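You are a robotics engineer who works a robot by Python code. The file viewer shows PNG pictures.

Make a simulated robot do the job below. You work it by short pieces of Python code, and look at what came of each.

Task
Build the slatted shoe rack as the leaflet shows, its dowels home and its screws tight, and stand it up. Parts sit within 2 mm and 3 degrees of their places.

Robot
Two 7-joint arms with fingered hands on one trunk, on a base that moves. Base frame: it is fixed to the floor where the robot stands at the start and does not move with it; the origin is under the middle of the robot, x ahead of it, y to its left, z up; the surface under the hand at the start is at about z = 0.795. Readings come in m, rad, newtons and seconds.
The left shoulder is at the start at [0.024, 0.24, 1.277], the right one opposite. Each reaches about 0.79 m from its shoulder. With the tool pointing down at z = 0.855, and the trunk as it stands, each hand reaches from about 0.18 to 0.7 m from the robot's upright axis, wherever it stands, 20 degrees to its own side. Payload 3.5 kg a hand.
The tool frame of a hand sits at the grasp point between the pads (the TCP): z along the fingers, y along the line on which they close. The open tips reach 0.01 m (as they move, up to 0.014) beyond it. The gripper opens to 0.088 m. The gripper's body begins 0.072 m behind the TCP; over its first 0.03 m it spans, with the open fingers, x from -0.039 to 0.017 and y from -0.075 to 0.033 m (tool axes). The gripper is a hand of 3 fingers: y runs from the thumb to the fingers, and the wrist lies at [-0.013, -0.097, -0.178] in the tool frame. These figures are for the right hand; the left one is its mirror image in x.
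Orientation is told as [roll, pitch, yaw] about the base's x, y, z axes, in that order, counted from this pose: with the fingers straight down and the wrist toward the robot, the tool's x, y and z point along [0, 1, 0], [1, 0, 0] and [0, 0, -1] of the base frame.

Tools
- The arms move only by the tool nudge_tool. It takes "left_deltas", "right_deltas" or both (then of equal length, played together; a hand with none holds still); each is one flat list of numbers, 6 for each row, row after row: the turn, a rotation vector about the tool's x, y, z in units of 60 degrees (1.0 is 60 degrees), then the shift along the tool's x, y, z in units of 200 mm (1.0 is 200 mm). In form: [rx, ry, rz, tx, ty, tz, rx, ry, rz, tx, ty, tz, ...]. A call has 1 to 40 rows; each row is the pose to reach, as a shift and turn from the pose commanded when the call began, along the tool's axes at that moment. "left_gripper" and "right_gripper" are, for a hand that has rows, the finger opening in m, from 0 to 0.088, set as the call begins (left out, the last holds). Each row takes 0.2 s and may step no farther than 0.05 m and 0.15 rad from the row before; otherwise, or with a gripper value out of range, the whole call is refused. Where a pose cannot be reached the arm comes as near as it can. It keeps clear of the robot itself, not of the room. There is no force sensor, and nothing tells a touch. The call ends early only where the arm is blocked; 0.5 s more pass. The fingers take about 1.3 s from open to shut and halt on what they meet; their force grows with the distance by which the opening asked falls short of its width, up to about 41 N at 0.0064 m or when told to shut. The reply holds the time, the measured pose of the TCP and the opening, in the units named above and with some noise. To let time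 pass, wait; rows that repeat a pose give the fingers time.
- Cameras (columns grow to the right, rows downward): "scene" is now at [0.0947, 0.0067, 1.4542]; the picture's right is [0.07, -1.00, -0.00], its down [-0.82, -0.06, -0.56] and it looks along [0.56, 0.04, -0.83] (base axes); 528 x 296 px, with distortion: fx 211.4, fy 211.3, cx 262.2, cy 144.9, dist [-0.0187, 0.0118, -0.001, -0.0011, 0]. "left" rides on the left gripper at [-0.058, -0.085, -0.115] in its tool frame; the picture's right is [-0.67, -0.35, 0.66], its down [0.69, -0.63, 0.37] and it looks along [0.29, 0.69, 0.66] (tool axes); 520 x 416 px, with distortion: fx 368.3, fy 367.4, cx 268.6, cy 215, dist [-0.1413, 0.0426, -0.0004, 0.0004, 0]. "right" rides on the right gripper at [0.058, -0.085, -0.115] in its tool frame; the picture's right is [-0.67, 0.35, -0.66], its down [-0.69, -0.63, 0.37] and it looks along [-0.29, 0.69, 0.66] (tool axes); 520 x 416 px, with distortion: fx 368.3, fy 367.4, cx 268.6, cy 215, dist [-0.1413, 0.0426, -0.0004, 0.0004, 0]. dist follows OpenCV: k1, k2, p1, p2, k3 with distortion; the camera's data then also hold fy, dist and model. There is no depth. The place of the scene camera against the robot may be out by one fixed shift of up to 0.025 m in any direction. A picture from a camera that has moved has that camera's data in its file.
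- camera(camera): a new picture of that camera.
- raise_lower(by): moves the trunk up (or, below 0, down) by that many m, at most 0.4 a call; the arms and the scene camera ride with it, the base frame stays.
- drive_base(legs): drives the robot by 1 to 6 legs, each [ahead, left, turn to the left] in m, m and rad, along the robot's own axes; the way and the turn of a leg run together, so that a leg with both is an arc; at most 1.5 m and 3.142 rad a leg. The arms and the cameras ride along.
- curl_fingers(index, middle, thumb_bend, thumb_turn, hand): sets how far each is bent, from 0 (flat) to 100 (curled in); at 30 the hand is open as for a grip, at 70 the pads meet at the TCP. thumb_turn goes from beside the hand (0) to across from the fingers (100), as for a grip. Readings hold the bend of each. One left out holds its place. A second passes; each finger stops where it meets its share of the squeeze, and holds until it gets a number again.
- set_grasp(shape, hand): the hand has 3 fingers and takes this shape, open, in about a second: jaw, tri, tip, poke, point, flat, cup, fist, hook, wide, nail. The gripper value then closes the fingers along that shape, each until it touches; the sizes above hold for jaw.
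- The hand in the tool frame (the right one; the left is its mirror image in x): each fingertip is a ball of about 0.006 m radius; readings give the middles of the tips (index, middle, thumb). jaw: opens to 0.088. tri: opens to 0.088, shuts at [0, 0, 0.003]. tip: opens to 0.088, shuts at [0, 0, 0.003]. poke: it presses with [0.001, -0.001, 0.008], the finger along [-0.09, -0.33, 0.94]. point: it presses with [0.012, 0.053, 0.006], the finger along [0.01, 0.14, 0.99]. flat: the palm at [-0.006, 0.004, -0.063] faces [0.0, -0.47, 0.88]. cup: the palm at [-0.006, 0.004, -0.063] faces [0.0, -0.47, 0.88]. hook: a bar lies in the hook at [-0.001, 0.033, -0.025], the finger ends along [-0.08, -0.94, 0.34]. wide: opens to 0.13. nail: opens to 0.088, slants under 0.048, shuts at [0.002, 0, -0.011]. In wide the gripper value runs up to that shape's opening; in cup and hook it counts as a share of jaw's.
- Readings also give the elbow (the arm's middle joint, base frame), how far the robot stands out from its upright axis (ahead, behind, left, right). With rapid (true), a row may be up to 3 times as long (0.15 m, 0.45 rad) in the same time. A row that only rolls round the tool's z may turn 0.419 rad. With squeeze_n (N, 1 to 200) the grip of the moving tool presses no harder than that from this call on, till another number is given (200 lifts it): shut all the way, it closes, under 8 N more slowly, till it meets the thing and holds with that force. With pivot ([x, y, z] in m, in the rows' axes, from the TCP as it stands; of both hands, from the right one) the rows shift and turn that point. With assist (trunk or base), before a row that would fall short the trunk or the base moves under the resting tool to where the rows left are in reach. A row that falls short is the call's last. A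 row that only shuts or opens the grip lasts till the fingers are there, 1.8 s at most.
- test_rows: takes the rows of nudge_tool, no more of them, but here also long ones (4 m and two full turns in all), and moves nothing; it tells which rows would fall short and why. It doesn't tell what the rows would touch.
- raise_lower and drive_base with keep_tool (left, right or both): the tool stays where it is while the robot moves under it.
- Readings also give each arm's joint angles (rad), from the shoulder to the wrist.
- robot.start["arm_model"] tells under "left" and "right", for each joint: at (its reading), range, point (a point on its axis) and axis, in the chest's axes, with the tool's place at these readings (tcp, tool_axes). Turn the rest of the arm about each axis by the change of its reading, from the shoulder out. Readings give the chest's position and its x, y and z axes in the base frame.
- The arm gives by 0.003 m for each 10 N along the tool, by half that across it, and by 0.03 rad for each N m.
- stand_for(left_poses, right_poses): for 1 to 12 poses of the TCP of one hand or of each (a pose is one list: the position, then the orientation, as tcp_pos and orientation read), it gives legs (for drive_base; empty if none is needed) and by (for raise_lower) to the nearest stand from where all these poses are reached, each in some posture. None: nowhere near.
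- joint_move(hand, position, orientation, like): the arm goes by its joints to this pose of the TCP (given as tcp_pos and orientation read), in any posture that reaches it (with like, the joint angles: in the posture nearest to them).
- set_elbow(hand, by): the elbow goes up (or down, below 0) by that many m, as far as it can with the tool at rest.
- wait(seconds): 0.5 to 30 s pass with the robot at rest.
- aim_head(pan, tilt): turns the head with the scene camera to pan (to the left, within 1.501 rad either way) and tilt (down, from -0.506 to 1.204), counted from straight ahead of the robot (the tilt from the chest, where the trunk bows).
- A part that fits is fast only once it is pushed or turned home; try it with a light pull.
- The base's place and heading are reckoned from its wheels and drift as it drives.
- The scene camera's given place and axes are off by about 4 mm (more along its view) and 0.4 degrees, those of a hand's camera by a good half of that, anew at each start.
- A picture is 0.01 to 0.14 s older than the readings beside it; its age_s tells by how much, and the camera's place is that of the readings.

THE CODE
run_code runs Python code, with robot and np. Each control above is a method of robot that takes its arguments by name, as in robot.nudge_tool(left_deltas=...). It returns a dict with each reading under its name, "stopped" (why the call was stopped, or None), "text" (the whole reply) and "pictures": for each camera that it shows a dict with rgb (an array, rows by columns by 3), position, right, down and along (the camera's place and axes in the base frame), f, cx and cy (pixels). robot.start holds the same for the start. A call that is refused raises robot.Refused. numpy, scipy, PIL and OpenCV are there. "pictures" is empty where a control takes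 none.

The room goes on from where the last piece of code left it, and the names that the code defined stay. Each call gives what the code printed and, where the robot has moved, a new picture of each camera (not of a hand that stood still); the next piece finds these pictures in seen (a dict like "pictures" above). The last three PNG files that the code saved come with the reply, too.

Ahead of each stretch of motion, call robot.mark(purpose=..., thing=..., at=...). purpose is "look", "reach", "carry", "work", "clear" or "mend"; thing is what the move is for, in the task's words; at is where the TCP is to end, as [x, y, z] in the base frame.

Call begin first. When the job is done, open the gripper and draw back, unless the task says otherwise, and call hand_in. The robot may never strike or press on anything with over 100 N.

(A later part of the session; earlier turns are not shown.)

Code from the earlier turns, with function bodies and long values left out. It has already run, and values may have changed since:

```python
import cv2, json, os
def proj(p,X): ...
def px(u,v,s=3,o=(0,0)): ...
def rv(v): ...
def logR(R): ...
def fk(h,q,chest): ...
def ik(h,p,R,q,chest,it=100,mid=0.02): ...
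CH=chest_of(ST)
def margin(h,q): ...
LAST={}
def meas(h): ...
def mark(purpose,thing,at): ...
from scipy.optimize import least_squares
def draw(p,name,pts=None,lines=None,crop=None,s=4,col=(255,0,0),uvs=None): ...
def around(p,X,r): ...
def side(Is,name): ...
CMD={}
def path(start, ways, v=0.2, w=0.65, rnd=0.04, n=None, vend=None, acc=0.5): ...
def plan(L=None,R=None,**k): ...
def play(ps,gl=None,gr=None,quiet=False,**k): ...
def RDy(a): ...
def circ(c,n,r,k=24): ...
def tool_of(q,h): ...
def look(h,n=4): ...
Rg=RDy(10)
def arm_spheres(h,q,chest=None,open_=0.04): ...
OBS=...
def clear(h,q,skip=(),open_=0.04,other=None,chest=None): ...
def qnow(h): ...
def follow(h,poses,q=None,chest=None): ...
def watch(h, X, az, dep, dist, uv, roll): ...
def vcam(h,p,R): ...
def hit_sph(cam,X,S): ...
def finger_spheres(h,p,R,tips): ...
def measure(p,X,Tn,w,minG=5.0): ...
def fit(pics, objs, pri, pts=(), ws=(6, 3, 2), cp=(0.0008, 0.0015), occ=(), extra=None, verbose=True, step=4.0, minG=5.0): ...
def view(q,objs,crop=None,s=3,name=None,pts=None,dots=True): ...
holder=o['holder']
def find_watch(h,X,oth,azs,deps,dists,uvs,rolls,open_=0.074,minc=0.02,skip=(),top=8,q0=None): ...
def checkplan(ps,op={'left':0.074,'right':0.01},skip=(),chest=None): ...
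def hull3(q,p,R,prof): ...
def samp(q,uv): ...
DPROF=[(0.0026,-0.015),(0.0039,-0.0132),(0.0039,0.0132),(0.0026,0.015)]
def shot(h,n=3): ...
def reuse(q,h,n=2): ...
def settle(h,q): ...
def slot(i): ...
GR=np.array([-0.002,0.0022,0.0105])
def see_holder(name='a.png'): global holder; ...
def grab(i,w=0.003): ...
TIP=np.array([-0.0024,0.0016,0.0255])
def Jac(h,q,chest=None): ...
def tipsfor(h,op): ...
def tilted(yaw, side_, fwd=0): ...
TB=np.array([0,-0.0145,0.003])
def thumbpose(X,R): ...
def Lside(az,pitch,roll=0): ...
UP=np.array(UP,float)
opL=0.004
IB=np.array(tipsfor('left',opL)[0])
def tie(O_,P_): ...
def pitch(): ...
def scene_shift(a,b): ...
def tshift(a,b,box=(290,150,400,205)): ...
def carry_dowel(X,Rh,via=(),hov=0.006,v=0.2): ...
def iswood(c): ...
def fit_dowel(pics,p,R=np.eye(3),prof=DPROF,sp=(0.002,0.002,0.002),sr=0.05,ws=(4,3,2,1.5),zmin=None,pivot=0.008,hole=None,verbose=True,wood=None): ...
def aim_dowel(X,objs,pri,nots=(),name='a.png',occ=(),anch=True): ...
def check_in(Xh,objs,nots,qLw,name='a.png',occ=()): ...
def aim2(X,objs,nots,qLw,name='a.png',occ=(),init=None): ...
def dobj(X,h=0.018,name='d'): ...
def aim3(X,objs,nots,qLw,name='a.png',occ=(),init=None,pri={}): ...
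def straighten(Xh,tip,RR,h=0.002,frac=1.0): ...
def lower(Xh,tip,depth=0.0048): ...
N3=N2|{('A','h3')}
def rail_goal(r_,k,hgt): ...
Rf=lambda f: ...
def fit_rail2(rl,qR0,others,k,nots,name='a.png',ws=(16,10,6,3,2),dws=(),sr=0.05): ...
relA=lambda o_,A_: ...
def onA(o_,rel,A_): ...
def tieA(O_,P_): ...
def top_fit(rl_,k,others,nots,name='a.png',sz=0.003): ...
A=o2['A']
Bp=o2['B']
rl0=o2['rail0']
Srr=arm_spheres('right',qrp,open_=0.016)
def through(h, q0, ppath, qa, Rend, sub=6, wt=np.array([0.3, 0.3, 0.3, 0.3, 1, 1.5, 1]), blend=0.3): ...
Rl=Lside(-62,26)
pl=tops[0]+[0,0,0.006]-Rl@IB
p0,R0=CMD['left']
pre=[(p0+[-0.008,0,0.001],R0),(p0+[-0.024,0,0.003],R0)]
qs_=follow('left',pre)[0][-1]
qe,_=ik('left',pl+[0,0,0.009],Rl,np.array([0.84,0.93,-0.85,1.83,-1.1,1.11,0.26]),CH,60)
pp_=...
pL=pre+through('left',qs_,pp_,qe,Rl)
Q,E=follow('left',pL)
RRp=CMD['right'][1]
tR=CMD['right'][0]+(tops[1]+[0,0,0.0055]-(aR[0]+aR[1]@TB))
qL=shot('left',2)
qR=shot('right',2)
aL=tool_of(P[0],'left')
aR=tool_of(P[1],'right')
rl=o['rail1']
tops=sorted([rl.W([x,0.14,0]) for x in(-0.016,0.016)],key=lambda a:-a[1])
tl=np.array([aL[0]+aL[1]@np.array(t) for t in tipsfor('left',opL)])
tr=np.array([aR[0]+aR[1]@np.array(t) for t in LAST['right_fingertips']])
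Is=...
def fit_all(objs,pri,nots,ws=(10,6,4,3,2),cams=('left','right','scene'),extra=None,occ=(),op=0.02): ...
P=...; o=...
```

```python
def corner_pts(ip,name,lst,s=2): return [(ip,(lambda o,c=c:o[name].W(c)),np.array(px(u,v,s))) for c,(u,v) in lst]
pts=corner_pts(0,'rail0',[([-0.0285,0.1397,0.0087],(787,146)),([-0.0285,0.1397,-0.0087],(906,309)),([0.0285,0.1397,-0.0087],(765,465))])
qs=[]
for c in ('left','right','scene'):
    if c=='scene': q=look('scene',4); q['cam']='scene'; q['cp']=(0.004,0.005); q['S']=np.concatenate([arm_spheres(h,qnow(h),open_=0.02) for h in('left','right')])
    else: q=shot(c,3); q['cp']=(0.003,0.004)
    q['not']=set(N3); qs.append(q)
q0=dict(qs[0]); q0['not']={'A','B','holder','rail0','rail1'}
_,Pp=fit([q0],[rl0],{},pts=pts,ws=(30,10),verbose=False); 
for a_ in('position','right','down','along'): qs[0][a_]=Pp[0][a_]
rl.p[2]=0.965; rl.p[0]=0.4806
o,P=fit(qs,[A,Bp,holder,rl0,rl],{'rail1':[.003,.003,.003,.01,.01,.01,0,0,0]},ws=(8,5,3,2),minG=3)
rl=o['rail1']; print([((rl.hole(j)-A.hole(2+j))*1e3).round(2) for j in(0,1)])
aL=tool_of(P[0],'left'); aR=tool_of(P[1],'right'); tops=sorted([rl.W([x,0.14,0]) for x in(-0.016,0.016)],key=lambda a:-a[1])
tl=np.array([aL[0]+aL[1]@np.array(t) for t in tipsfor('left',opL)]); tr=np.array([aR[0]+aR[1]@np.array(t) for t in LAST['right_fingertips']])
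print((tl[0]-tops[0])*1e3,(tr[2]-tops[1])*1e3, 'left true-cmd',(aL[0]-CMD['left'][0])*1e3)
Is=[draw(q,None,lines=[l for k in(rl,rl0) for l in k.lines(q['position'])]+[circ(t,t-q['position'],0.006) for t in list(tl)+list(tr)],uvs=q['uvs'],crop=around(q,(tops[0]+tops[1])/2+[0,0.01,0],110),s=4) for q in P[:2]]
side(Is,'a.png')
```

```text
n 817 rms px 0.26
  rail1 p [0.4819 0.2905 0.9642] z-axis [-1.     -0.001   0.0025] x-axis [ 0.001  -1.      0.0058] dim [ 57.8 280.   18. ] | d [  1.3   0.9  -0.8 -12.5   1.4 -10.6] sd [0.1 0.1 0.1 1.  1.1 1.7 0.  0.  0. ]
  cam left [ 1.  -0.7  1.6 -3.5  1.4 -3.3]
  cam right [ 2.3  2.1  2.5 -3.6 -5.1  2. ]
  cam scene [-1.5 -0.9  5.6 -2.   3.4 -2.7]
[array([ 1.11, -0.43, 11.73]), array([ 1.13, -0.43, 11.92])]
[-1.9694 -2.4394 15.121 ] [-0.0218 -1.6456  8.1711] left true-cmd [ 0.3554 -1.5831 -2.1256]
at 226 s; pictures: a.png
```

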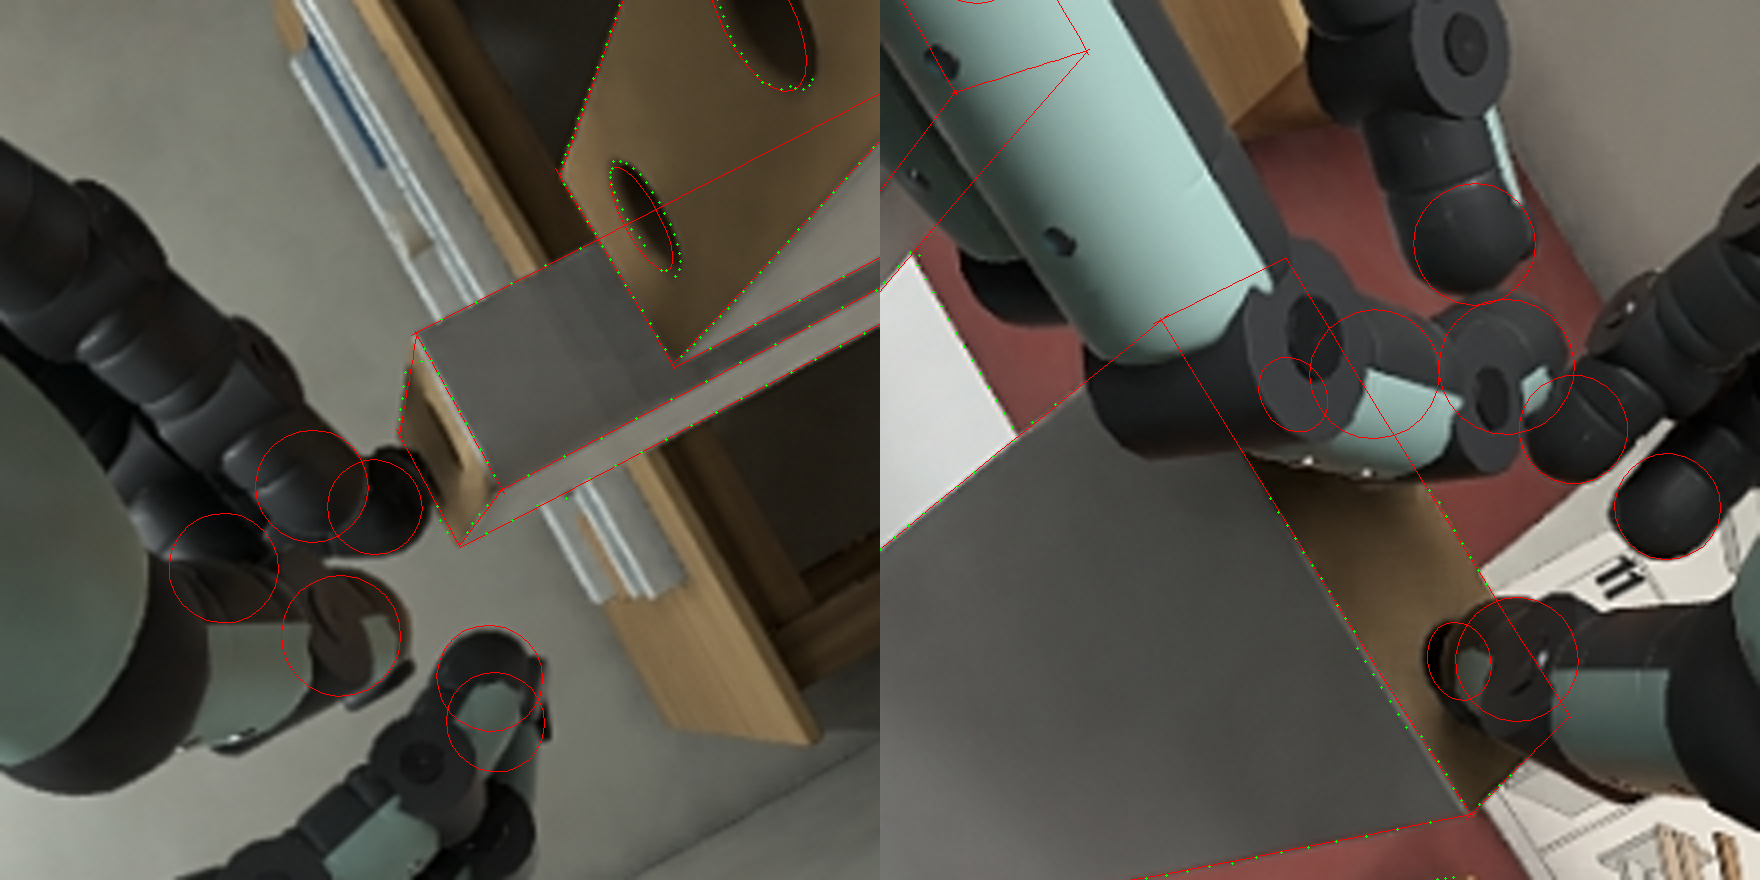

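```python
print((Jac('left',qnow('left'))[2]**2).sum(),(Jac('right',qnow('right'))[2]**2).sum())
CMD['left']=(aL[0],CMD['left'][1]); RLp=CMD['left'][1]
zt=rl0.W([0,0.14,0])[2]; dz=np.array([0,0,zt-tops[0][2]])
tL=aL[0]+(tops[0]+[0,0,0.0055]-tl[0])+dz
tR=CMD['right'][0]+[0,0,0.003]+[0,0.0008,0]; tR[2]+= (zt-1.1063)   # same reference as when the thumb was set on
print(tR,aR[0]+(tops[1]+[0,0,0.0055]-tr[2])+dz)
hovL=CMD['left'][0].copy(); offL=meas('left')[0]-CMD['left'][0]; offR=meas('right')[0]-aR[0]; qS0=look('scene',6); pit0=pitch()
mark('work','second rail',tR)
def lev(ref,name='a.png'):
    q=shot('left',3); q['not']=set(N3); q['cp']=(0.003,0.004)
    for a_ in('position','right','down','along'): pass
    pr_=vcam('left',*ref[0]); 
    for a_ in('position','right','down','along'): q[a_]=pr_[a_]
    o,P=fit([q],[A,Bp,holder,rl0,ref[1]],{'rail1':[.0005,.0003,.003,.002,.002,.002,0,0,0]},ws=(22,14,8,5,3,2),minG=3,verbose=False)
    print('rail1 above rail0 mm',((o['rail1'].W([0,.14,0])[2]-rl0.W([0,.14,0])[2])*1e3).round(2),'hand',((tool_of(P[0],'left')[0]-tL)*1e3).round(1)); view(P[0],o,crop=(250,40,520,340),s=3.5,name=name); return o,P
def press3(dl,dr,n,pre=False,ff=0.00014):
    sh=np.array([ff*(dl+dr)*1e3,0,0]); l0=[]; r0=[]; sl,sr=CMD['left'],CMD['right']
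    if pre:
        l0=path(sl,[(tL-dz+[0,0,0.001],RLp)],n=3); r0=[sr]*3; sl=l0[-1]
    r=play({'left':l0+path(sl,[(tL+sh-[0,0,dl],RLp)],n=n),'right':r0+path(sr,[(tR+sh-[0,0,dr],RRp)],n=n)},quiet=True)
    print('L at',((meas('left')[0]-offL-tL)*1e3).round(1),r['left_fingertips'][0],'R at',((meas('right')[0]-offR-tR)*1e3).round(1),r['right_fingertips'][2],'lean',round(pitch()-pit0,4),tshift(qS0['rgb'],look('scene',4)['rgb'],(280,172,372,215)))
press3(0.011,0.0135,9,pre=True)
rr=rl.copy(); rr.p[2]=rl0.p[2]+0.0015
o,P=lev(((meas('left')[0]-offL,aL[1]),rr))
```

```text
0.31701380770208765 0.2904443275842414
[0.4939 0.2803 1.1013] [0.4961 0.2805 1.1001]
["left joints allow a turn about the tool's z of: [2.269, -3.142]", "right joints allow a turn about the tool's z of: [1.222, -2.618]"]
L at [-0.3 -1.8 -0.7] [-0.0043, 0.0054, 0.0036] R at [ 3.  -1.6  1.7] [-0.0016, -0.0141, 0.0011] lean 0.0061 (0.998, [-0.38999998569488525, -0.9100000262260437])
rail1 above rail0 mm 2.24 hand [-0.7 -1.3 -1.1]
at 229 s; pictures: scene, right, left, a.png
```

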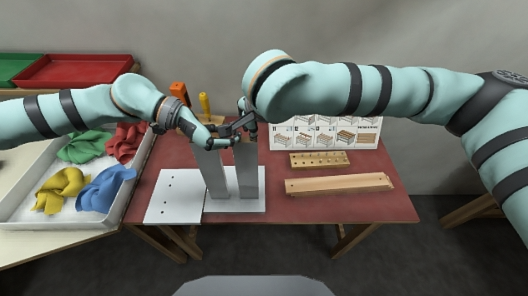

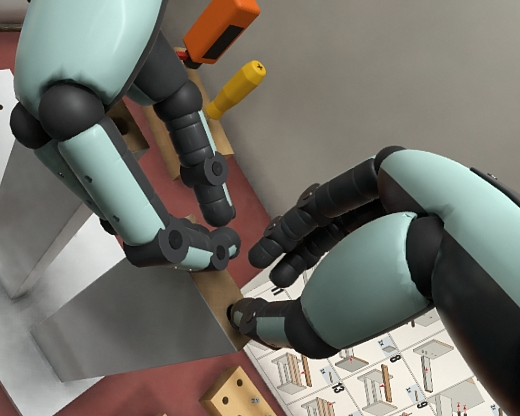

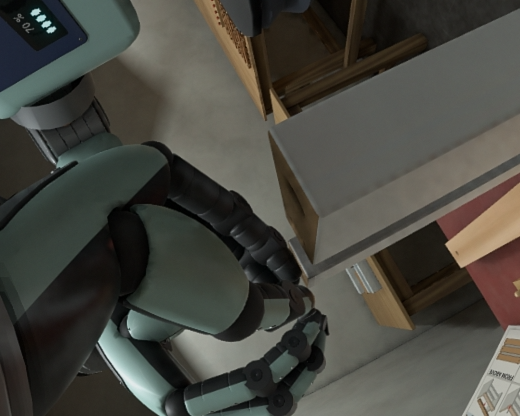

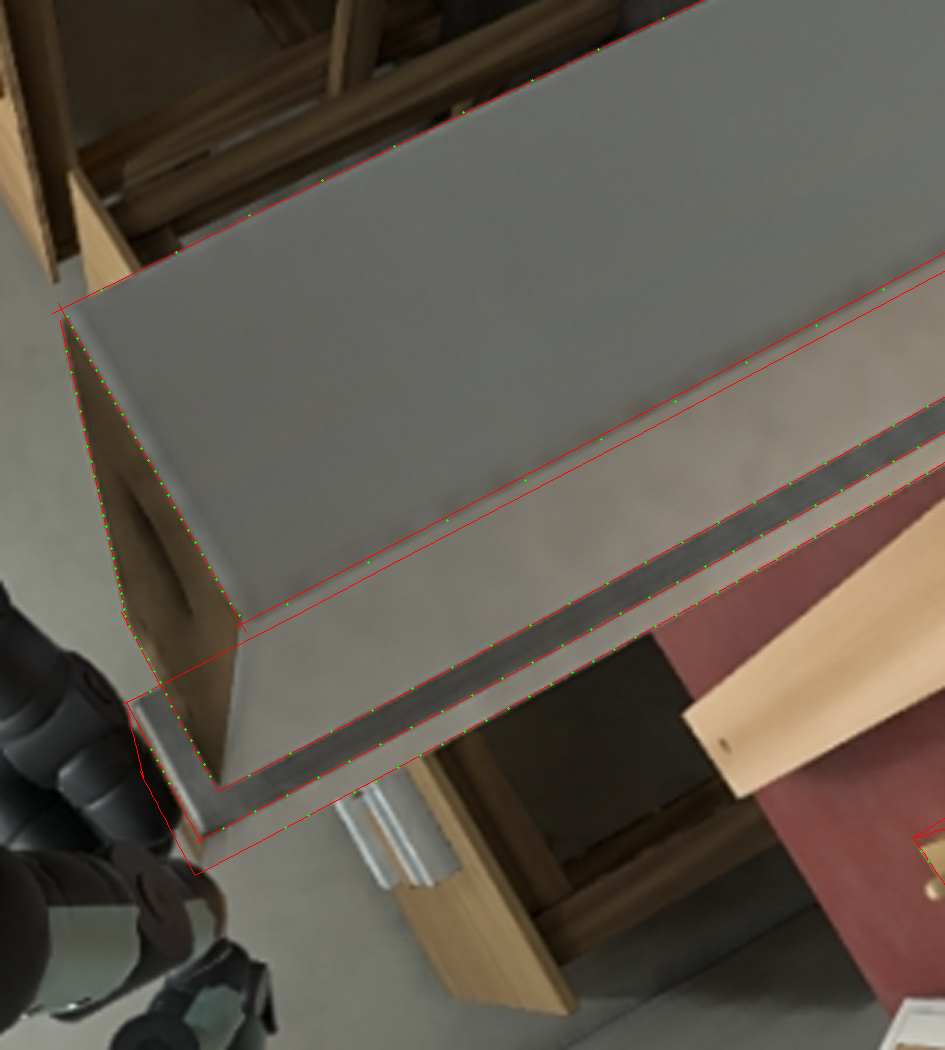

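```python
def lev(qprev,rr,name='a.png',sz=0.002):
    q=reuse(qprev,'left',4); q['not']=set(N3); q['cp']=(0.002,0.003); m0_=q['mask']
    q['mask']=lambda o,tag,X,uv: (m0_(o,tag,X,uv) if o.name!='rail1' else X[:,1]<rr.p[1]+0.026)
    o,P=fit([q],[A,Bp,holder,rl0,rr],{'rail1':[.0008,.0002,sz,.001,.002,.002,0,0,0]},ws=(8,5,3,2),minG=3,verbose=False)
    print('rail1 above rail0 mm',((o['rail1'].W([-.029,.14,0])[2]-rl0.W([.029,.14,0])[2])*1e3).round(2),'hand',((tool_of(P[0],'left')[0]-tL)*1e3).round(1)); view(P[0],o,crop=(260,190,350,310),s=8,name=name); return o,P
o,P=lev(P[0],o['rail1'],'b.png')
press3(0.0135,0.0165,6)
o,P=lev(P[0],o['rail1'])
```

```text
rail1 above rail0 mm 2.3 hand [-0.6 -1.6 -1.1]
["left joints allow a turn about the tool's z of: [2.269, -3.142]", "right joints allow a turn about the tool's z of: [1.222, -2.618]"]
L at [ 0.4 -1.6 -1. ] [-0.0049, 0.0059, 0.0033] R at [ 3.  -2.6  0.5] [-0.0007, -0.0149, 0.0019] lean 0.006 (0.998, [-0.4300000071525574, -0.8799999952316284])
rail1 above rail0 mm 0.59 hand [ 0.1 -1.3 -2. ]
at 230 s; pictures: scene, b.png, a.png
```

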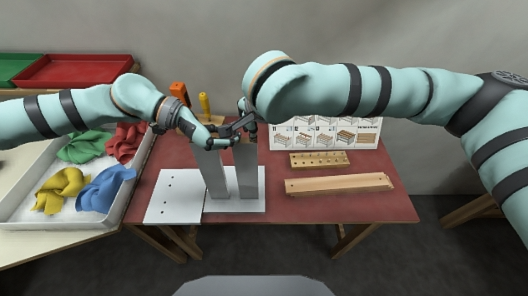

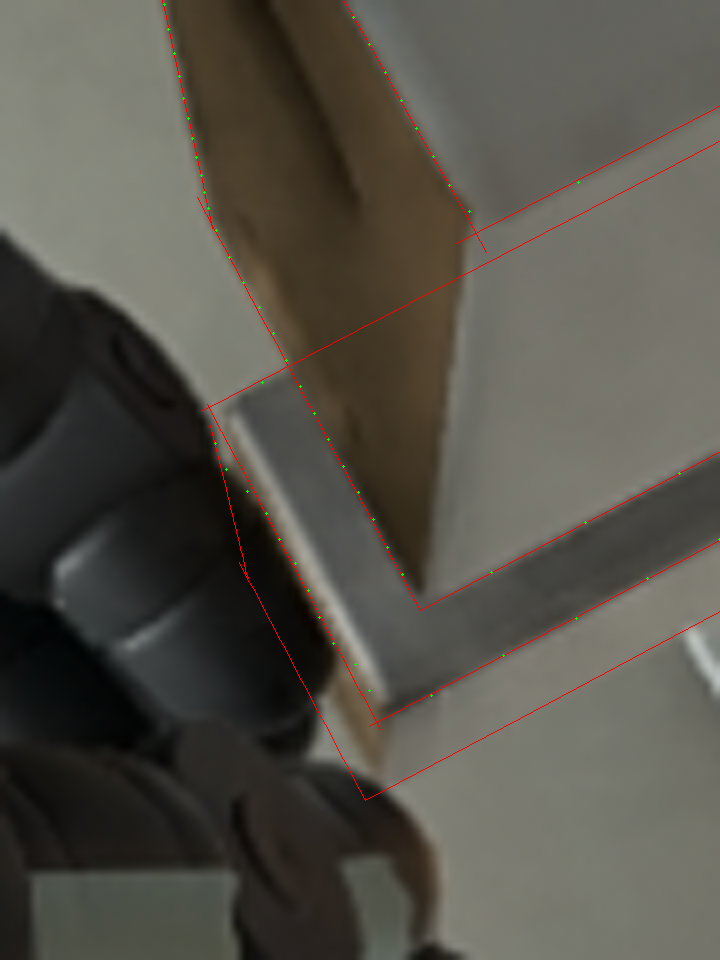

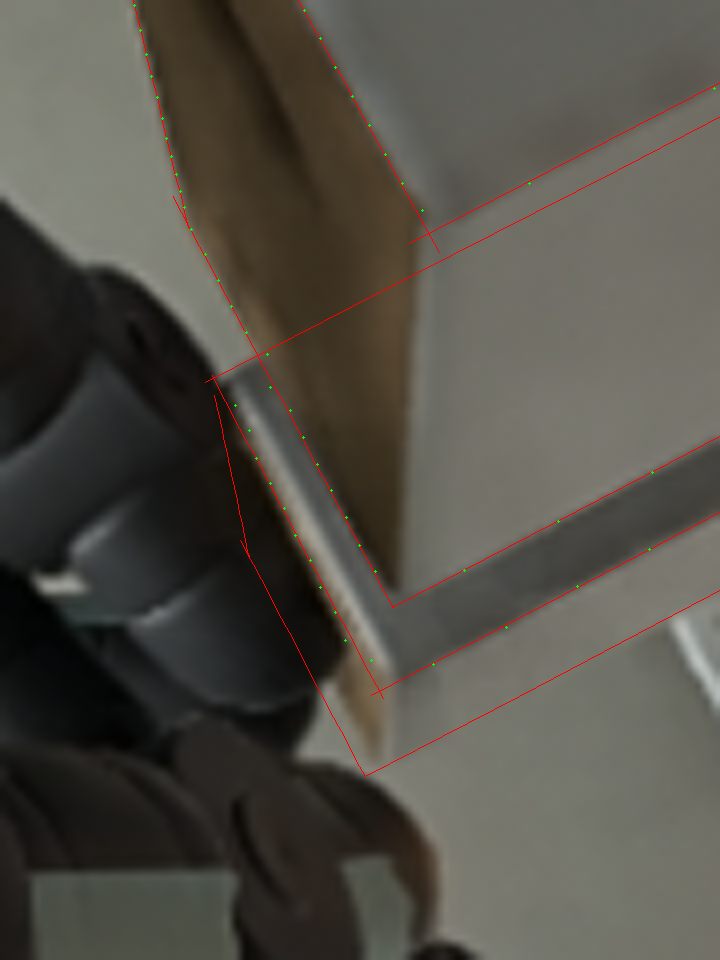

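```python
press3(0.0148,0.0178,4)
o,P=lev(P[0],o['rail1'])
```

```text
["left joints allow a turn about the tool's z of: [2.269, -3.142]", "right joints allow a turn about the tool's z of: [1.222, -2.618]"]
L at [ 0.4 -2.  -1.5] [-0.0051, 0.0086, 0.0026] R at [ 3.2 -2.6  0.1] [-0.0007, -0.0149, 0.0019] lean 0.0059 (0.998, [-0.4000000059604645, -0.8799999952316284])
rail1 above rail0 mm 0.33 hand [ 1.2 -0.9 -2.8]
at 231 s; pictures: scene, a.png
```

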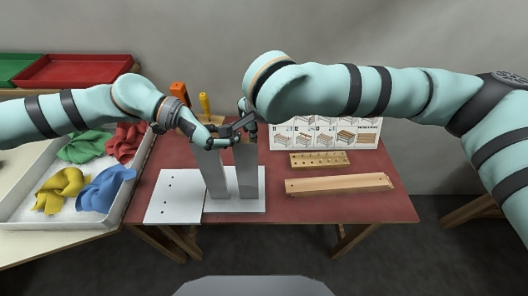

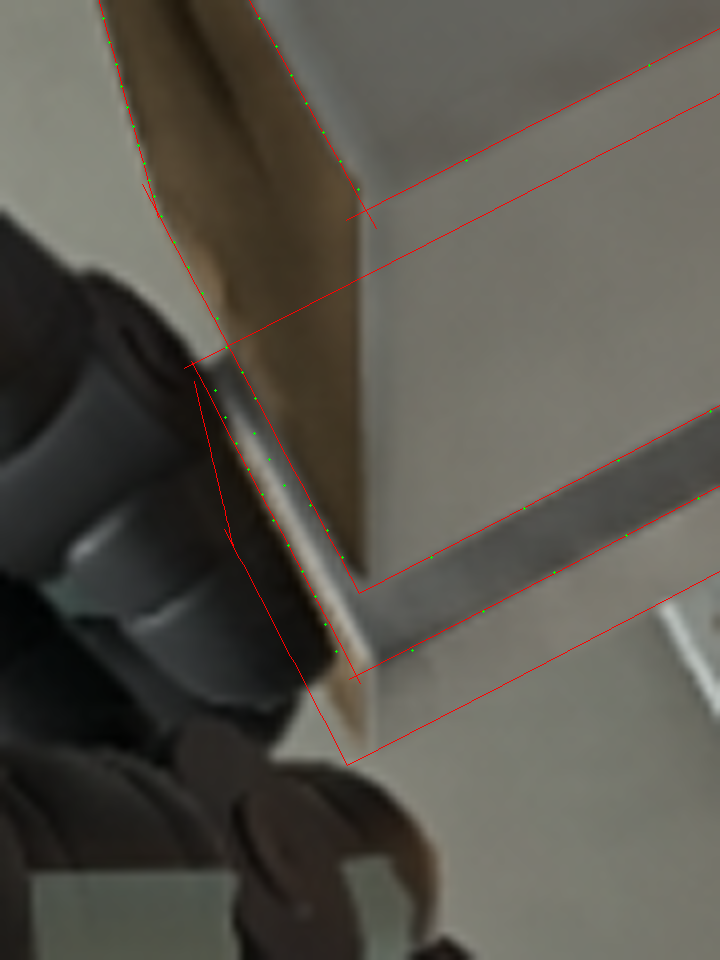

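```python
rl1=o['rail1'].copy(); rl1.p[2]=rl0.p[2]; OBS['rail1']=rl1.box(); qLp=P[0]
TOPS=[k.W([x,0.14,0]) for k in(rl0,rl1) for x in(-0.016,0.016)]; print(np.array(TOPS))
oth=[]
for X in TOPS:
    Rh=RDy(20); q_,e=ik('right',X-Rh@TIP,Rh,qnow('right'),CH,60); oth.append(arm_spheres('right',q_,open_=0.016)); print(q_.round(2),round(margin('right',q_),2))
Xw=np.mean(TOPS,axis=0)
res=find_watch('left',Xw,oth,[-55,-65,-110,-120],[15,22],[0.2,0.23,0.26],[(450,110),(400,120),(340,100),(270,80)],[-50,-25,0,25,50],open_=0.02,top=0)
for r_ in res[:16]:
    c=vcam('left',r_[2],r_[3]); S=finger_spheres('left',r_[2],r_[3],tipsfor('left',0.02)); X=np.array([TOPS[0],TOPS[3],TOPS[0]+[0,0,0.035]])
    print(r_[1],r_[2],r_[5],r_[4].round(2),proj(c,X).round(0).tolist(),hit_sph(c['position'],X,S).astype(int))
```

```text
[[0.482  0.3968 1.0927]
 [0.4821 0.3648 1.0926]
 [0.4826 0.3073 1.0926]
 [0.4827 0.2753 1.0928]]
[ 1.53  0.27 -1.19  1.74  1.47 -1.86  1.97] 0.68
[ 1.49  0.37 -1.19  1.85  1.48 -1.87  1.97] 0.66
[ 1.43  0.55 -1.17  2.02  1.49 -1.86  1.95] 0.49
[ 1.39  0.66 -1.15  2.1   1.49 -1.84  1.91] 0.41
(-110, 15, 0.26, (270, 80), 50) [0.599  0.4246 1.1315] (0.026, 'other') [ 1.26  1.14 -1.25  1.47 -0.84  1.17  0.43] [[292.0, 35.0], [256.0, 108.0], [226.0, 43.0]] [0 0 0]
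(-110, 15, 0.26, (340, 100), 50) [0.5887 0.4205 1.1489] (0.027, 'other') [ 1.23  1.1  -1.2   1.38 -0.75  1.36  0.36] [[367.0, 57.0], [323.0, 127.0], [300.0, 60.0]] [0 0 0]
(-110, 15, 0.26, (400, 120), 50) [0.5835 0.4195 1.1637] (0.032, 'other') [ 1.22  1.06 -1.19  1.29 -0.68  1.51  0.34] [[433.0, 79.0], [379.0, 145.0], [364.0, 76.0]] [0 0 0]
(-120, 15, 0.26, (270, 80), 50) [0.6126 0.403  1.1315] (0.036, 'other') [ 1.33  0.98 -1.29  1.23 -0.9   1.44  0.21] [[287.0, 17.0], [259.0, 120.0], [221.0, 25.0]] [0 0 0]
(-110, 22, 0.26, (450, 110), 50) [0.5913 0.4117 1.1853] (0.042, 'other') [ 1.29  1.07 -1.21  1.3  -0.66  1.43  0.54] [[506.0, 73.0], [416.0, 132.0], [436.0, 61.0]] [0 0 0]
(-110, 15, 0.26, (450, 110), 50) [0.5949 0.4215 1.1714] (0.048, 'other') [ 1.21  1.03 -1.18  1.21 -0.6   1.52  0.43] [[492.0, 71.0], [425.0, 134.0], [419.0, 60.0]] [0 0 0]
(-110, 22, 0.26, (270, 80), 50) [0.5971 0.4193 1.1462] (0.021, 'other') [ 1.37  1.16 -1.31  1.54 -0.93  1.13  0.55] [[304.0, 33.0], [248.0, 110.0], [241.0, 40.0]] [0 0 0]
(-110, 22, 0.26, (400, 120), 50) [0.5802 0.4106 1.177 ] (0.025, 'other') [ 1.3   1.1  -1.22  1.37 -0.74  1.43  0.45] [[446.0, 80.0], [371.0, 145.0], [380.0, 76.0]] [0 0 0]
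(-110, 15, 0.23, (450, 110), 50) [0.585  0.3943 1.1636] (0.029, 'other') [ 1.19  1.02 -1.17  1.31 -0.57  1.4   0.48] [[499.0, 64.0], [422.0, 136.0], [413.0, 51.0]] [0 0 0]
(-120, 22, 0.26, (270, 80), 50) [0.6098 0.3981 1.1462] (0.032, 'other') [ 1.41  1.01 -1.33  1.32 -0.96  1.37  0.32] [[298.0, 16.0], [252.0, 122.0], [235.0, 22.0]] [0 0 0]
(-110, 22, 0.23, (450, 110), 50) [0.5818 0.3855 1.174 ] (0.025, 'other') [ 1.27  1.05 -1.21  1.38 -0.63  1.32  0.59] [[516.0, 67.0], [412.0, 135.0], [433.0, 52.0]] [0 0 0]
(-120, 15, 0.26, (340, 100), 50) [0.6017 0.4008 1.1489] (0.036, 'other') [ 1.33  0.93 -1.27  1.11 -0.85  1.66  0.15] [[364.0, 39.0], [325.0, 139.0], [297.0, 42.0]] [0 0 0]
(-120, 22, 0.26, (340, 100), 50) [0.5979 0.3941 1.1626] (0.029, 'other') [ 1.4   0.97 -1.3   1.22 -0.89  1.57  0.25] [[375.0, 39.0], [317.0, 139.0], [312.0, 40.0]] [0 0 0]
(-110, 15, 0.26, (270, 80), 25) [0.5973 0.4346 1.0986] (0.042, 'other') [ 1.39  1.02 -1.44  1.27 -0.88  1.38  0.68] [[309.0, 49.0], [246.0, 100.0], [245.0, 27.0]] [0 0 0]
(-110, 15, 0.26, (340, 100), 25) [0.595  0.4271 1.1177] (0.043, 'other') [ 1.34  1.   -1.38  1.18 -0.78  1.49  0.65] [[382.0, 72.0], [313.0, 118.0], [321.0, 46.0]] [0 0 0]
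(-120, 22, 0.26, (400, 120), 50) [0.5917 0.3925 1.177 ] (0.034, 'other') [ 1.39  0.93 -1.28  1.11 -0.84  1.73  0.24] [[443.0, 61.0], [372.0, 157.0], [378.0, 57.0]] [0 0 0]
at 231 s; pictures: none, as the robot has not moved
```

```python
pw,Rw=watch('left',Xw,-110,22,0.245,(440,115),50)
q_,e=ik('left',pw,Rw,qnow('left'),CH,60); print(pw,q_.round(2),[clear('left',q_,open_=0.02,other=o_) for o_ in oth])
mark('clear','second rail',pw)
r=play({'left':path(CMD['left'],[(tL,RLp),(tL+[0,0,0.01],RLp)],n=3),'right':path(CMD['right'],[(tR,RRp),(tR+[0,0,0.012],RRp)],n=3)},quiet=True)
i=3; tg=slot(i)-Rg@GR+[0,0,0.022]; mark('reach','dowel',tg-[0,0,0.022])
ps=plan(L=[(tL+[0.005,0.04,0.04],RLp),(pw,Rw)],R=[(np.array([0.51,0.21,1.12]),RDy(18)),(tg+[-0.01,0.02,0.06],Rg),(tg,Rg)],v=0.22,rnd=0.05)
checkplan(ps,op={'left':0.004,'right':0.016})
play(ps); q=see_holder()
qL=shot('left',4); qL['not']=set(N3); qL['cp']=(0.003,0.005)
o,P=fit([qL],[A,Bp,rl0,rl1],{'rail1':[.001,.001,.001,.003,.003,.003,0,0,0]},ws=(16,10,6,3,2),minG=3); view(P[0],o,s=2,name='b.png')
```

```text
[0.5828 0.398  1.1785] [ 1.28  1.07 -1.21  1.35 -0.66  1.38  0.54] [(0.028, 'other'), (0.037, 'other'), (0.074, 'other'), (0.1, 'other')]
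["left joints allow a turn about the tool's z of: [2.269, -3.142]", "right joints allow a turn about the tool's z of: [1.396, -2.443]"]
left ik err 0.0002 max dq [0.03 0.04 0.02 0.07 0.02 0.06 0.05] end [ 1.28  1.08 -1.2   1.39 -0.66  1.36  0.56] [(12, 'ra'), (20, 'ra'), (35, 'ra'), (43, 'ra'), (51, 'ra'), (61, 'ra'), (72, 'ra'), (84, 'ra'), (96, 'ra'), (106, 'ra'), (111, 'ra'), (113, 'ra')]
right ik err 0.0002 max dq [0.1  0.1  0.03 0.12 0.11 0.12 0.09] end [ 0.77  0.86 -1.12  1.49  0.83 -0.87  1.11] [(12, 'ra'), (22, 'ra'), (47, 'ra'), (75, 'ra'), (89, 'ra'), (79, 'ra'), (86, 'ra'), (105, 'ra'), (75, 'ho'), (39, 'ho'), (16, 'ho'), (8, 'ho')]
every row is in reach
left n 12 at [0.5837 0.4037 1.1803] err mm [0.9 5.6 1.8] rot [-0.004 -0.004 -0.002] grip 0.0033 q [ 1.26  1.1  -1.18  1.4  -0.67  1.38  0.56]
right n 12 at [0.61   0.0477 0.8556] err mm [2.7 4.2 1.6] rot [ 0.005 -0.005  0.003] grip 0.015 q [ 0.76  0.85 -1.11  1.49  0.82 -0.88  1.11]
["left joints allow a turn about the tool's z of: [6.283, -3.142]", "right joints allow a turn about the tool's z of: [2.094, -0.349]"]
n 140 rms px 0.18
  holder p [0.6248 0.0428 0.808 ] z-axis [0. 0. 1.] x-axis [0.998  0.0636 0.    ] dim [ 60.1 209.9  27. ] | d [ 0.1 -0.   0.   0.   0.   1.2] sd [0.1 1.  0.  0.  0.  2.  0.  0.  0. ]
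  cam right [-1.4  0.5  2.5 -3.1 -2.  -1.8]
right true-cmd mm [2.4 1.6 0.4] mrad [ 2.1 -2.9  3.4]
n 200 rms px 0.31
  rail1 p [0.4822 0.2903 0.9524] z-axis [-1.     -0.0019  0.0003] x-axis [ 0.0019 -1.      0.0046] dim [ 57.8 280.   18. ] | d [ 0.  -0.2 -0.3  1.  -2.6 -1.2] sd [0.5 0.8 0.4 2.3 2.4 2.5 0.  0.  0. ]
  cam left [  1.8   0.1   7.1 -14.   -4.3   3.4]
at 237 s; pictures: scene, right, left, a.png, b.png
```

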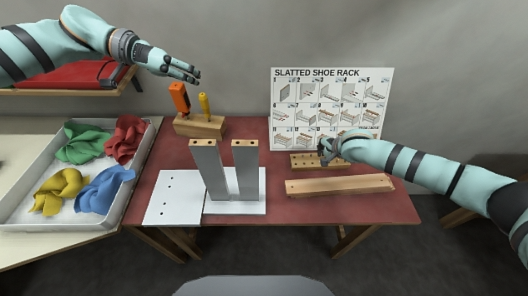

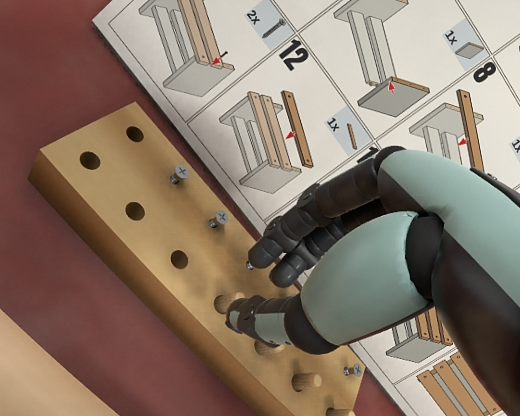

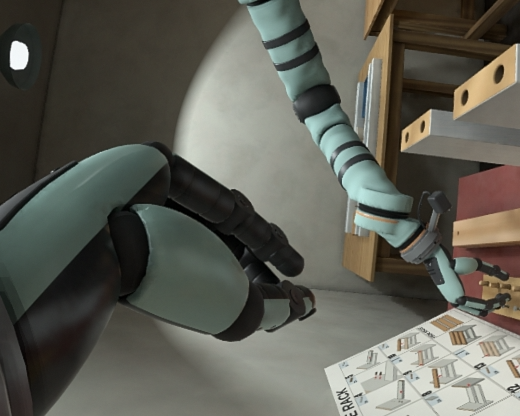

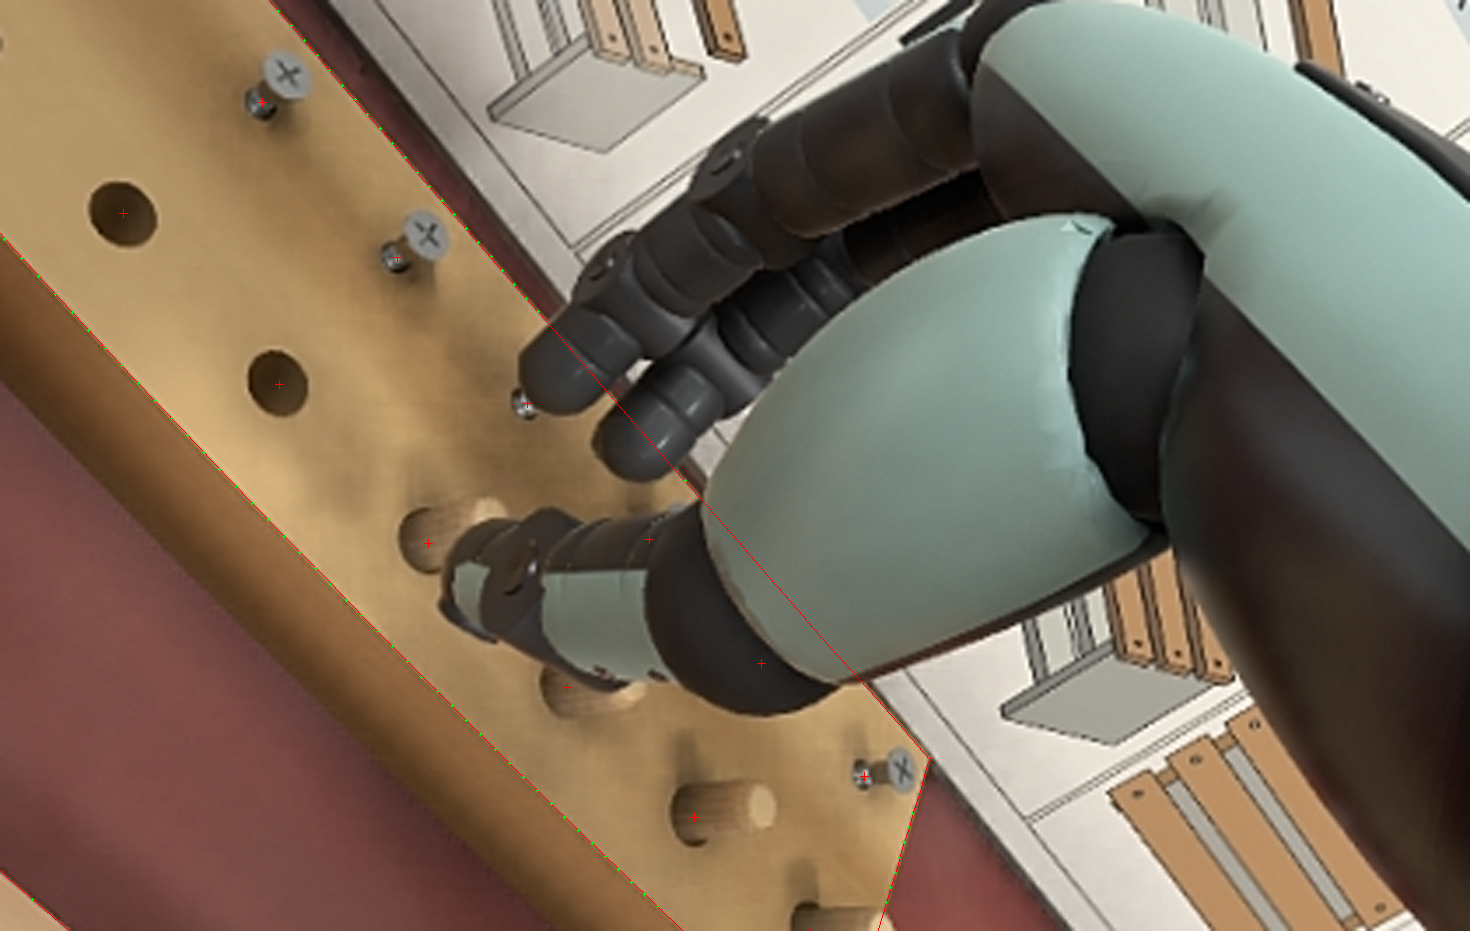

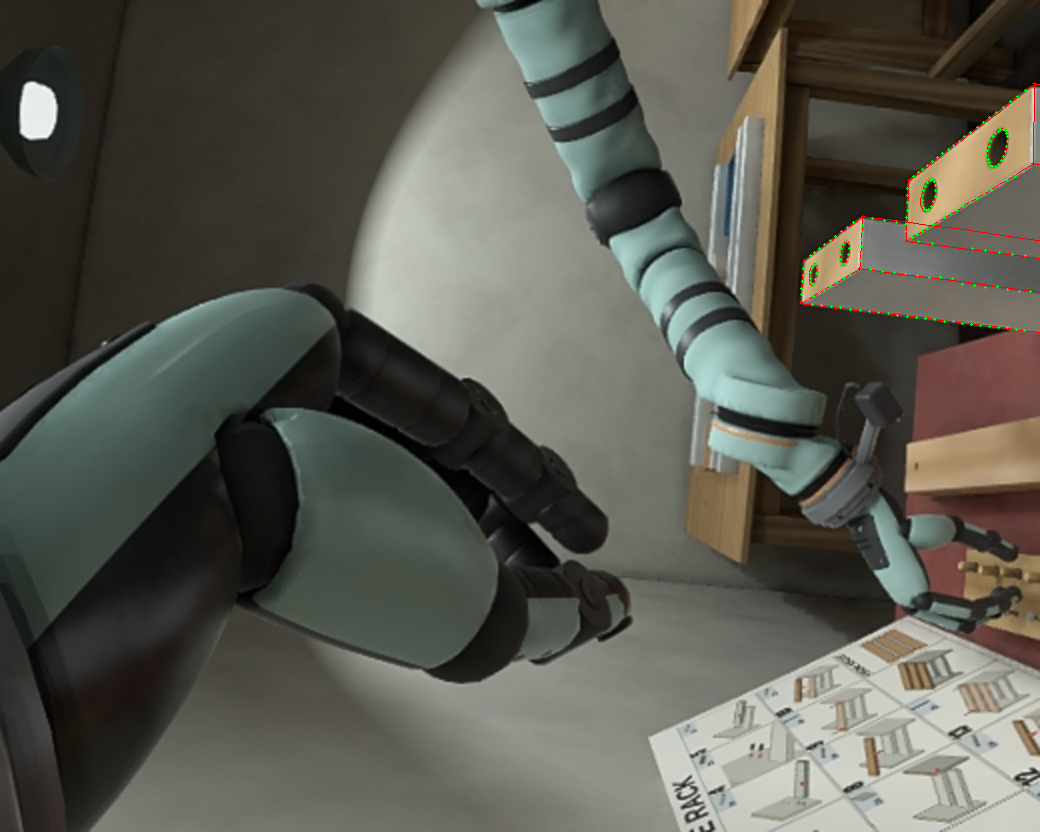

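```python
rl1=o['rail1']; OBS['rail1']=rl1.box(); qLw=P[0]; settle('left',P[0])
TOPS=[k.W([x,0.14,0]) for k in(rl0,rl1) for x in(-0.016,0.016)]
grab(3)
Rh=RDy(20); X=TOPS[0]
ps=carry_dowel(X,Rh,via=[(np.array([0.53,0.17,1.12]),RDy(16)),(np.array([0.49,0.27,1.165]),Rh)],hov=0.006,v=0.22); checkplan(ps,op={'left':0.004,'right':0.004})
play(ps)
def aim4(j,nots,name='a.png',occ=(),init=None,dofit=True):
    global qLw
    qs=[shot('right',4),reuse(qLw,'left',4)]
    for q in qs: q['not']=set(nots)|{'A','B'}
    qs[0]['cp']=(0.003,0.003); qs[1]['cp']=(0.002,0.002)
    o,P=fit(qs,[rl0,rl1],{},ws=(16,9,5,3,2),step=4,occ=occ); a=settle('right',P[0]); Xh=TOPS[j]; qLw=P[1]
    pp,RR=fit_dowel(P,a[0]+a[1]@((init if init is not None else TIP+[0,-0.0007,0.0015])-[0,0,0.015]),prof=DPROF,hole=Xh); tip=pp-RR[:,2]*0.015
    print('to hole mm',((Xh-tip)*1e3).round(2),'axis',RR[:,2],'tip in tool',a[1].T@(tip-a[0]))
    Is=[draw(q,None,lines=[circ(Xh,UP,0.004),pp+hull3(q,pp,RR,DPROF)[0]@RR.T],uvs=q['uvs'],crop=around(q,Xh+[0,0,0.014],45),s=10) for q in P]; side(Is,name)
    return Xh,tip,RR,o,P
Xh,tip,RR,o,P=aim4(0,set())
```

```text
left true-cmd mm [-1.5 -1.3 -1. ] mrad [-5.7 -5.1 12.8]
["right joints allow a turn about the tool's z of: [2.094, -0.349]"]
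right n 1 at [0.6082 0.0469 0.8347] err mm [0.9 3.5 2.7] rot [ 0.005 -0.005  0.001] grip 0.0052 q [ 0.74  0.82 -1.13  1.43  0.77 -0.82  1.11]
["right joints allow a turn about the tool's z of: [2.094, -0.349]"]
[[0.0052, 0.0052, 0.0012], [-0.0095, 0.0086, 0.0041], [0.0005, -0.0073, 0.0025]]
right ik err 0.0002 max dq [0.1  0.13 0.04 0.13 0.11 0.12 0.1 ] end [ 1.57  0.29 -1.22  1.77  1.5  -1.85  2.01] [(-11, 'ho'), (-5, 'ho'), (3, 'ho'), (12, 'ho'), (22, 'ho'), (50, 'ho'), (85, 'ho'), (111, 'ra'), (98, 'ra'), (98, 'ra'), (111, 'ra'), (98, 'ra'), (73, 'ra'), (54, 'ra'), (58, 'ra'), (60, 'ra'), (48, 'ot'), (31, 'ot'), (28, 'ot'), (22, 'ra')]
every row is in reach
right n 20 at [0.4797 0.399  1.1252] err mm [-0.   0.5  1. ] rot [ 0.004 -0.005  0.001] grip 0.0012 q [ 1.59  0.3  -1.24  1.79  1.49 -1.83  2.02]
["right joints allow a turn about the tool's z of: [1.047, -2.618]"]
n 431 rms px 0.39
  cam right [  4.    3.1   3.2   8.1 -11.7  -0.8]
  cam left [ 0.7  0.4 -1.   1.6 -0.7 -1. ]
right true-cmd mm [ 0.5 -4.6 -0.3] mrad [12.3 -2.3 11.1]
dowel n [17, 0] rms 0.27 sd [ 1.4  0.4  1.4 20.  47.3]
to hole mm [ 0.58  5.09 -4.48] axis [ 0.0137 -0.0053  0.9999] tip in tool [-0.0027  0.0002  0.0267]
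at 245 s; pictures: scene, right, a.png
```

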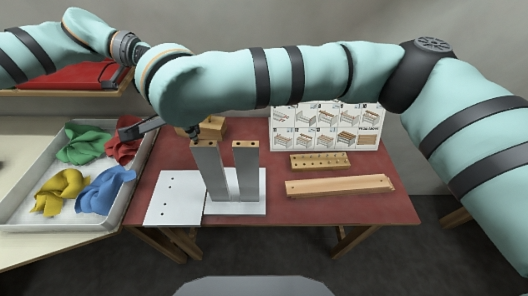

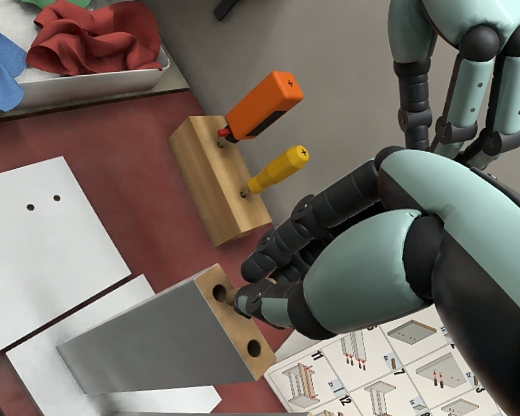

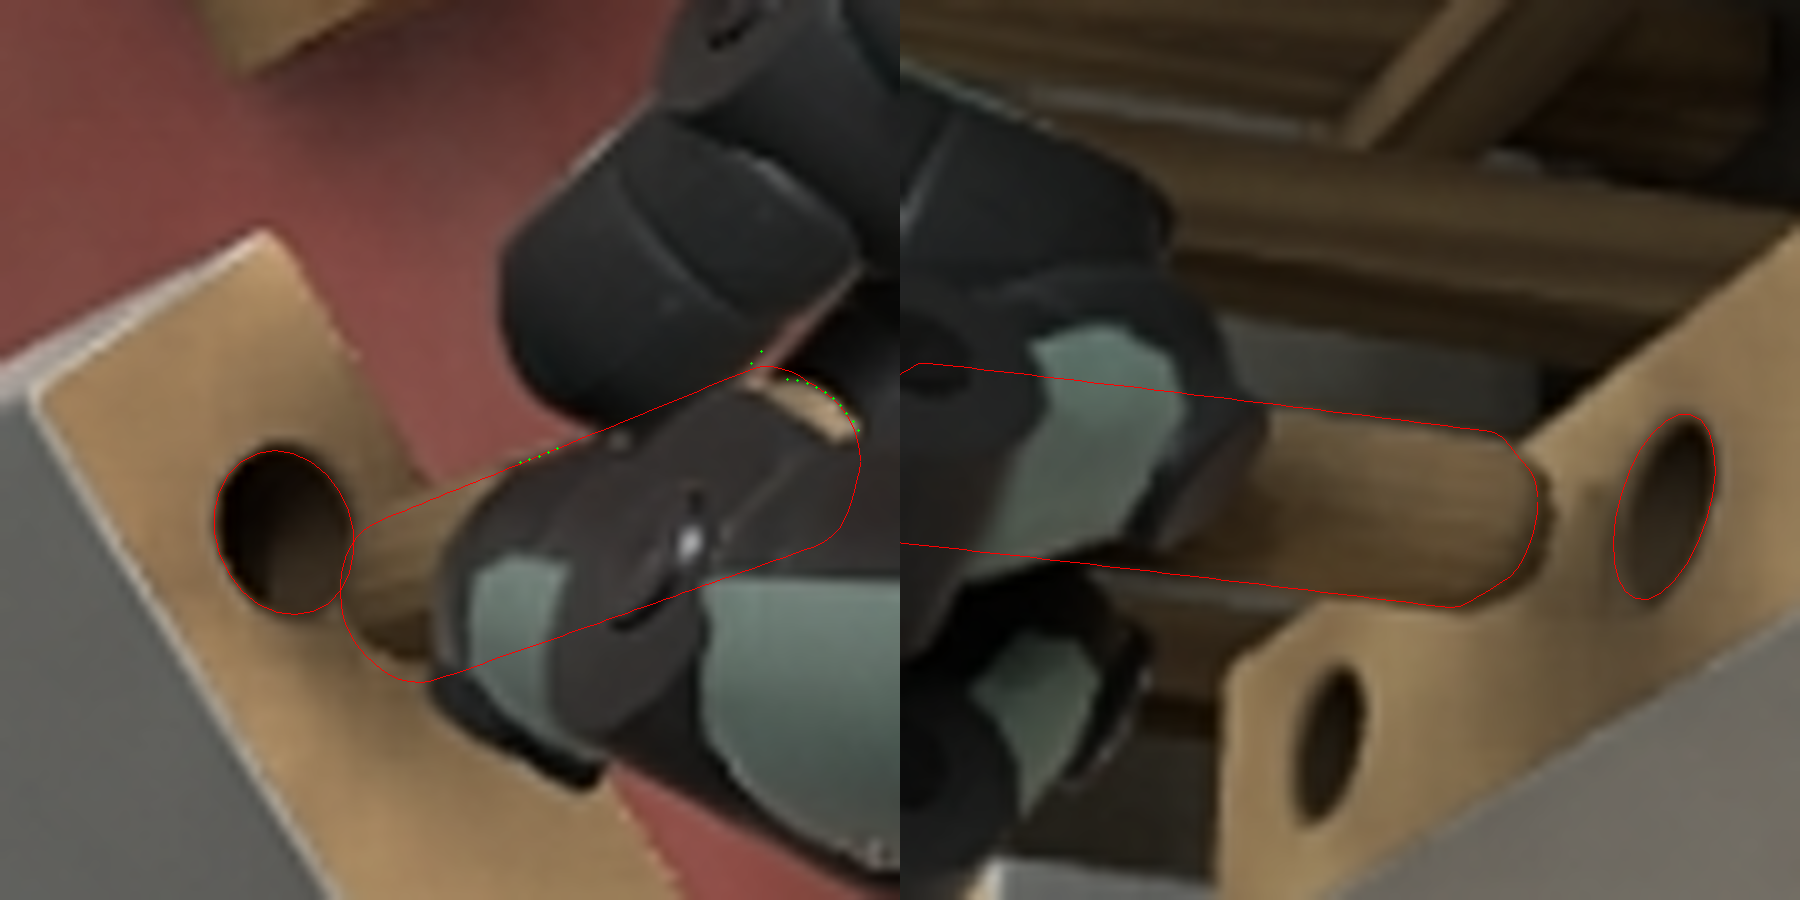

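```python
def woodish(c):
    c=np.asarray(c,float); r,g,b=c[...,0],c[...,1],c[...,2]
    return (r>b*1.22)&(r>=g*1.04)&(r<g*1.48)&(g>b*1.12)&(r>38)
def fit_dowel2(pics,p,R=np.eye(3),prof=DPROF,sp=(0.002,0.002,0.002),sr=0.04,ws=(3.5,2.5,1.8,1.3),zmin=None,pivot=0.008,hole=None,hr=0.004,verbose=True,inside=woodish,minG=4):
    p0=np.array(p); x=np.zeros(5); pv=p0+R@[0,0,pivot]; sg=np.r_[sp,sr,sr]
    def un(x):
        Q=rv([x[3],x[4],0]); return pv+x[:3]+Q@(p0-pv),Q@R
    for w in ws:
        pp,RR=un(x); M=[]
        for q in pics:
            Xl,Tl=hull3(q,pp,RR,prof); X=pp+Xl@RR.T; m,nr,good,G=measure(q,X,Tl@RR.T,w,minG)
            nr=nr*np.sign(((proj(q,X)-proj(q,pp+np.c_[0*Xl[:,:2],Xl[:,2]*.8]@RR.T))*nr).sum(1))[:,None]
            ci=samp(q,m-1.6*nr); ci2=samp(q,m-3.2*nr); co=samp(q,m+1.6*nr)
            ok=good&inside(ci)&inside(ci2)
            dark=(co.max(1)-co.min(1)<14)&(co.mean(1)<62)      # a finger in front, except at the top end
            ok&=~dark|(Xl[:,2]>prof[-2][1]-0.0005)
            if hole is not None:
                Cc=proj(q,circ(hole,UP,hr,60)).astype(np.float32); d=np.array([cv2.pointPolygonTest(Cc,(float(a),float(b)),True) for a,b in m])
                ok=(ok&(d<-1.8))|(good&(d>1.8)&inside(ci)&(co.mean(1)<ci.mean(1)-8))
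            if zmin is not None: ok&=X[:,2]>zmin
            M.append((q,Xl[ok],m[ok],nr[ok],np.clip(G[ok]/14,.3,1))); q['uvs']=m[ok]
        def f(x):
            pp,RR=un(x); r=np.concatenate([((proj(q,pp+Xl@RR.T)-m)*nr).sum(1)/0.5*wt for q,Xl,m,nr,wt in M]); c=max(1,w/2)
            return np.r_[np.sign(r)*c*np.sqrt(np.log1p((r/c)**2)),x/sg]
        s=least_squares(f,x,x_scale=sg); x=s.x
    pp,RR=un(x); sd=np.sqrt(np.diag(np.linalg.inv(s.jac.T@s.jac)))
    if verbose: print('dowel n',[len(m[1]) for m in M],'rms %.2f'%(0.5*np.sqrt(np.mean(s.fun**2))),'sd',(sd*1e3).round(1))
    return pp,RR
def showd(P,pp,RR,Xh,name='a.png',prof=DPROF,hr=0.004,r=45,s=10,dz=0.014):
    Is=[draw(q,None,lines=[circ(Xh,UP,hr),pp+hull3(q,pp,RR,prof)[0]@RR.T],uvs=q['uvs'],crop=around(q,Xh+[0,0,dz],r),s=s) for q in P]; side(Is,name)
a=tool_of(P[0],'right')
pp,RR=fit_dowel2(P,tip+[0,0.001,0.0145],hole=Xh); tip=pp-RR[:,2]*0.015
print('to hole mm',((Xh-tip)*1e3).round(2),'axis',RR[:,2],'tip in tool',a[1].T@(tip-a[0])); showd(P,pp,RR,Xh)
```

```text
dowel n [36, 53] rms 0.24 sd [0.1 0.1 0.1 7.9 5.9]
to hole mm [-0.03  4.25 -4.12] axis [-0.0009 -0.0307  0.9995] tip in tool [-0.0022  0.0011  0.0271]
at 245 s; pictures: a.png
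```

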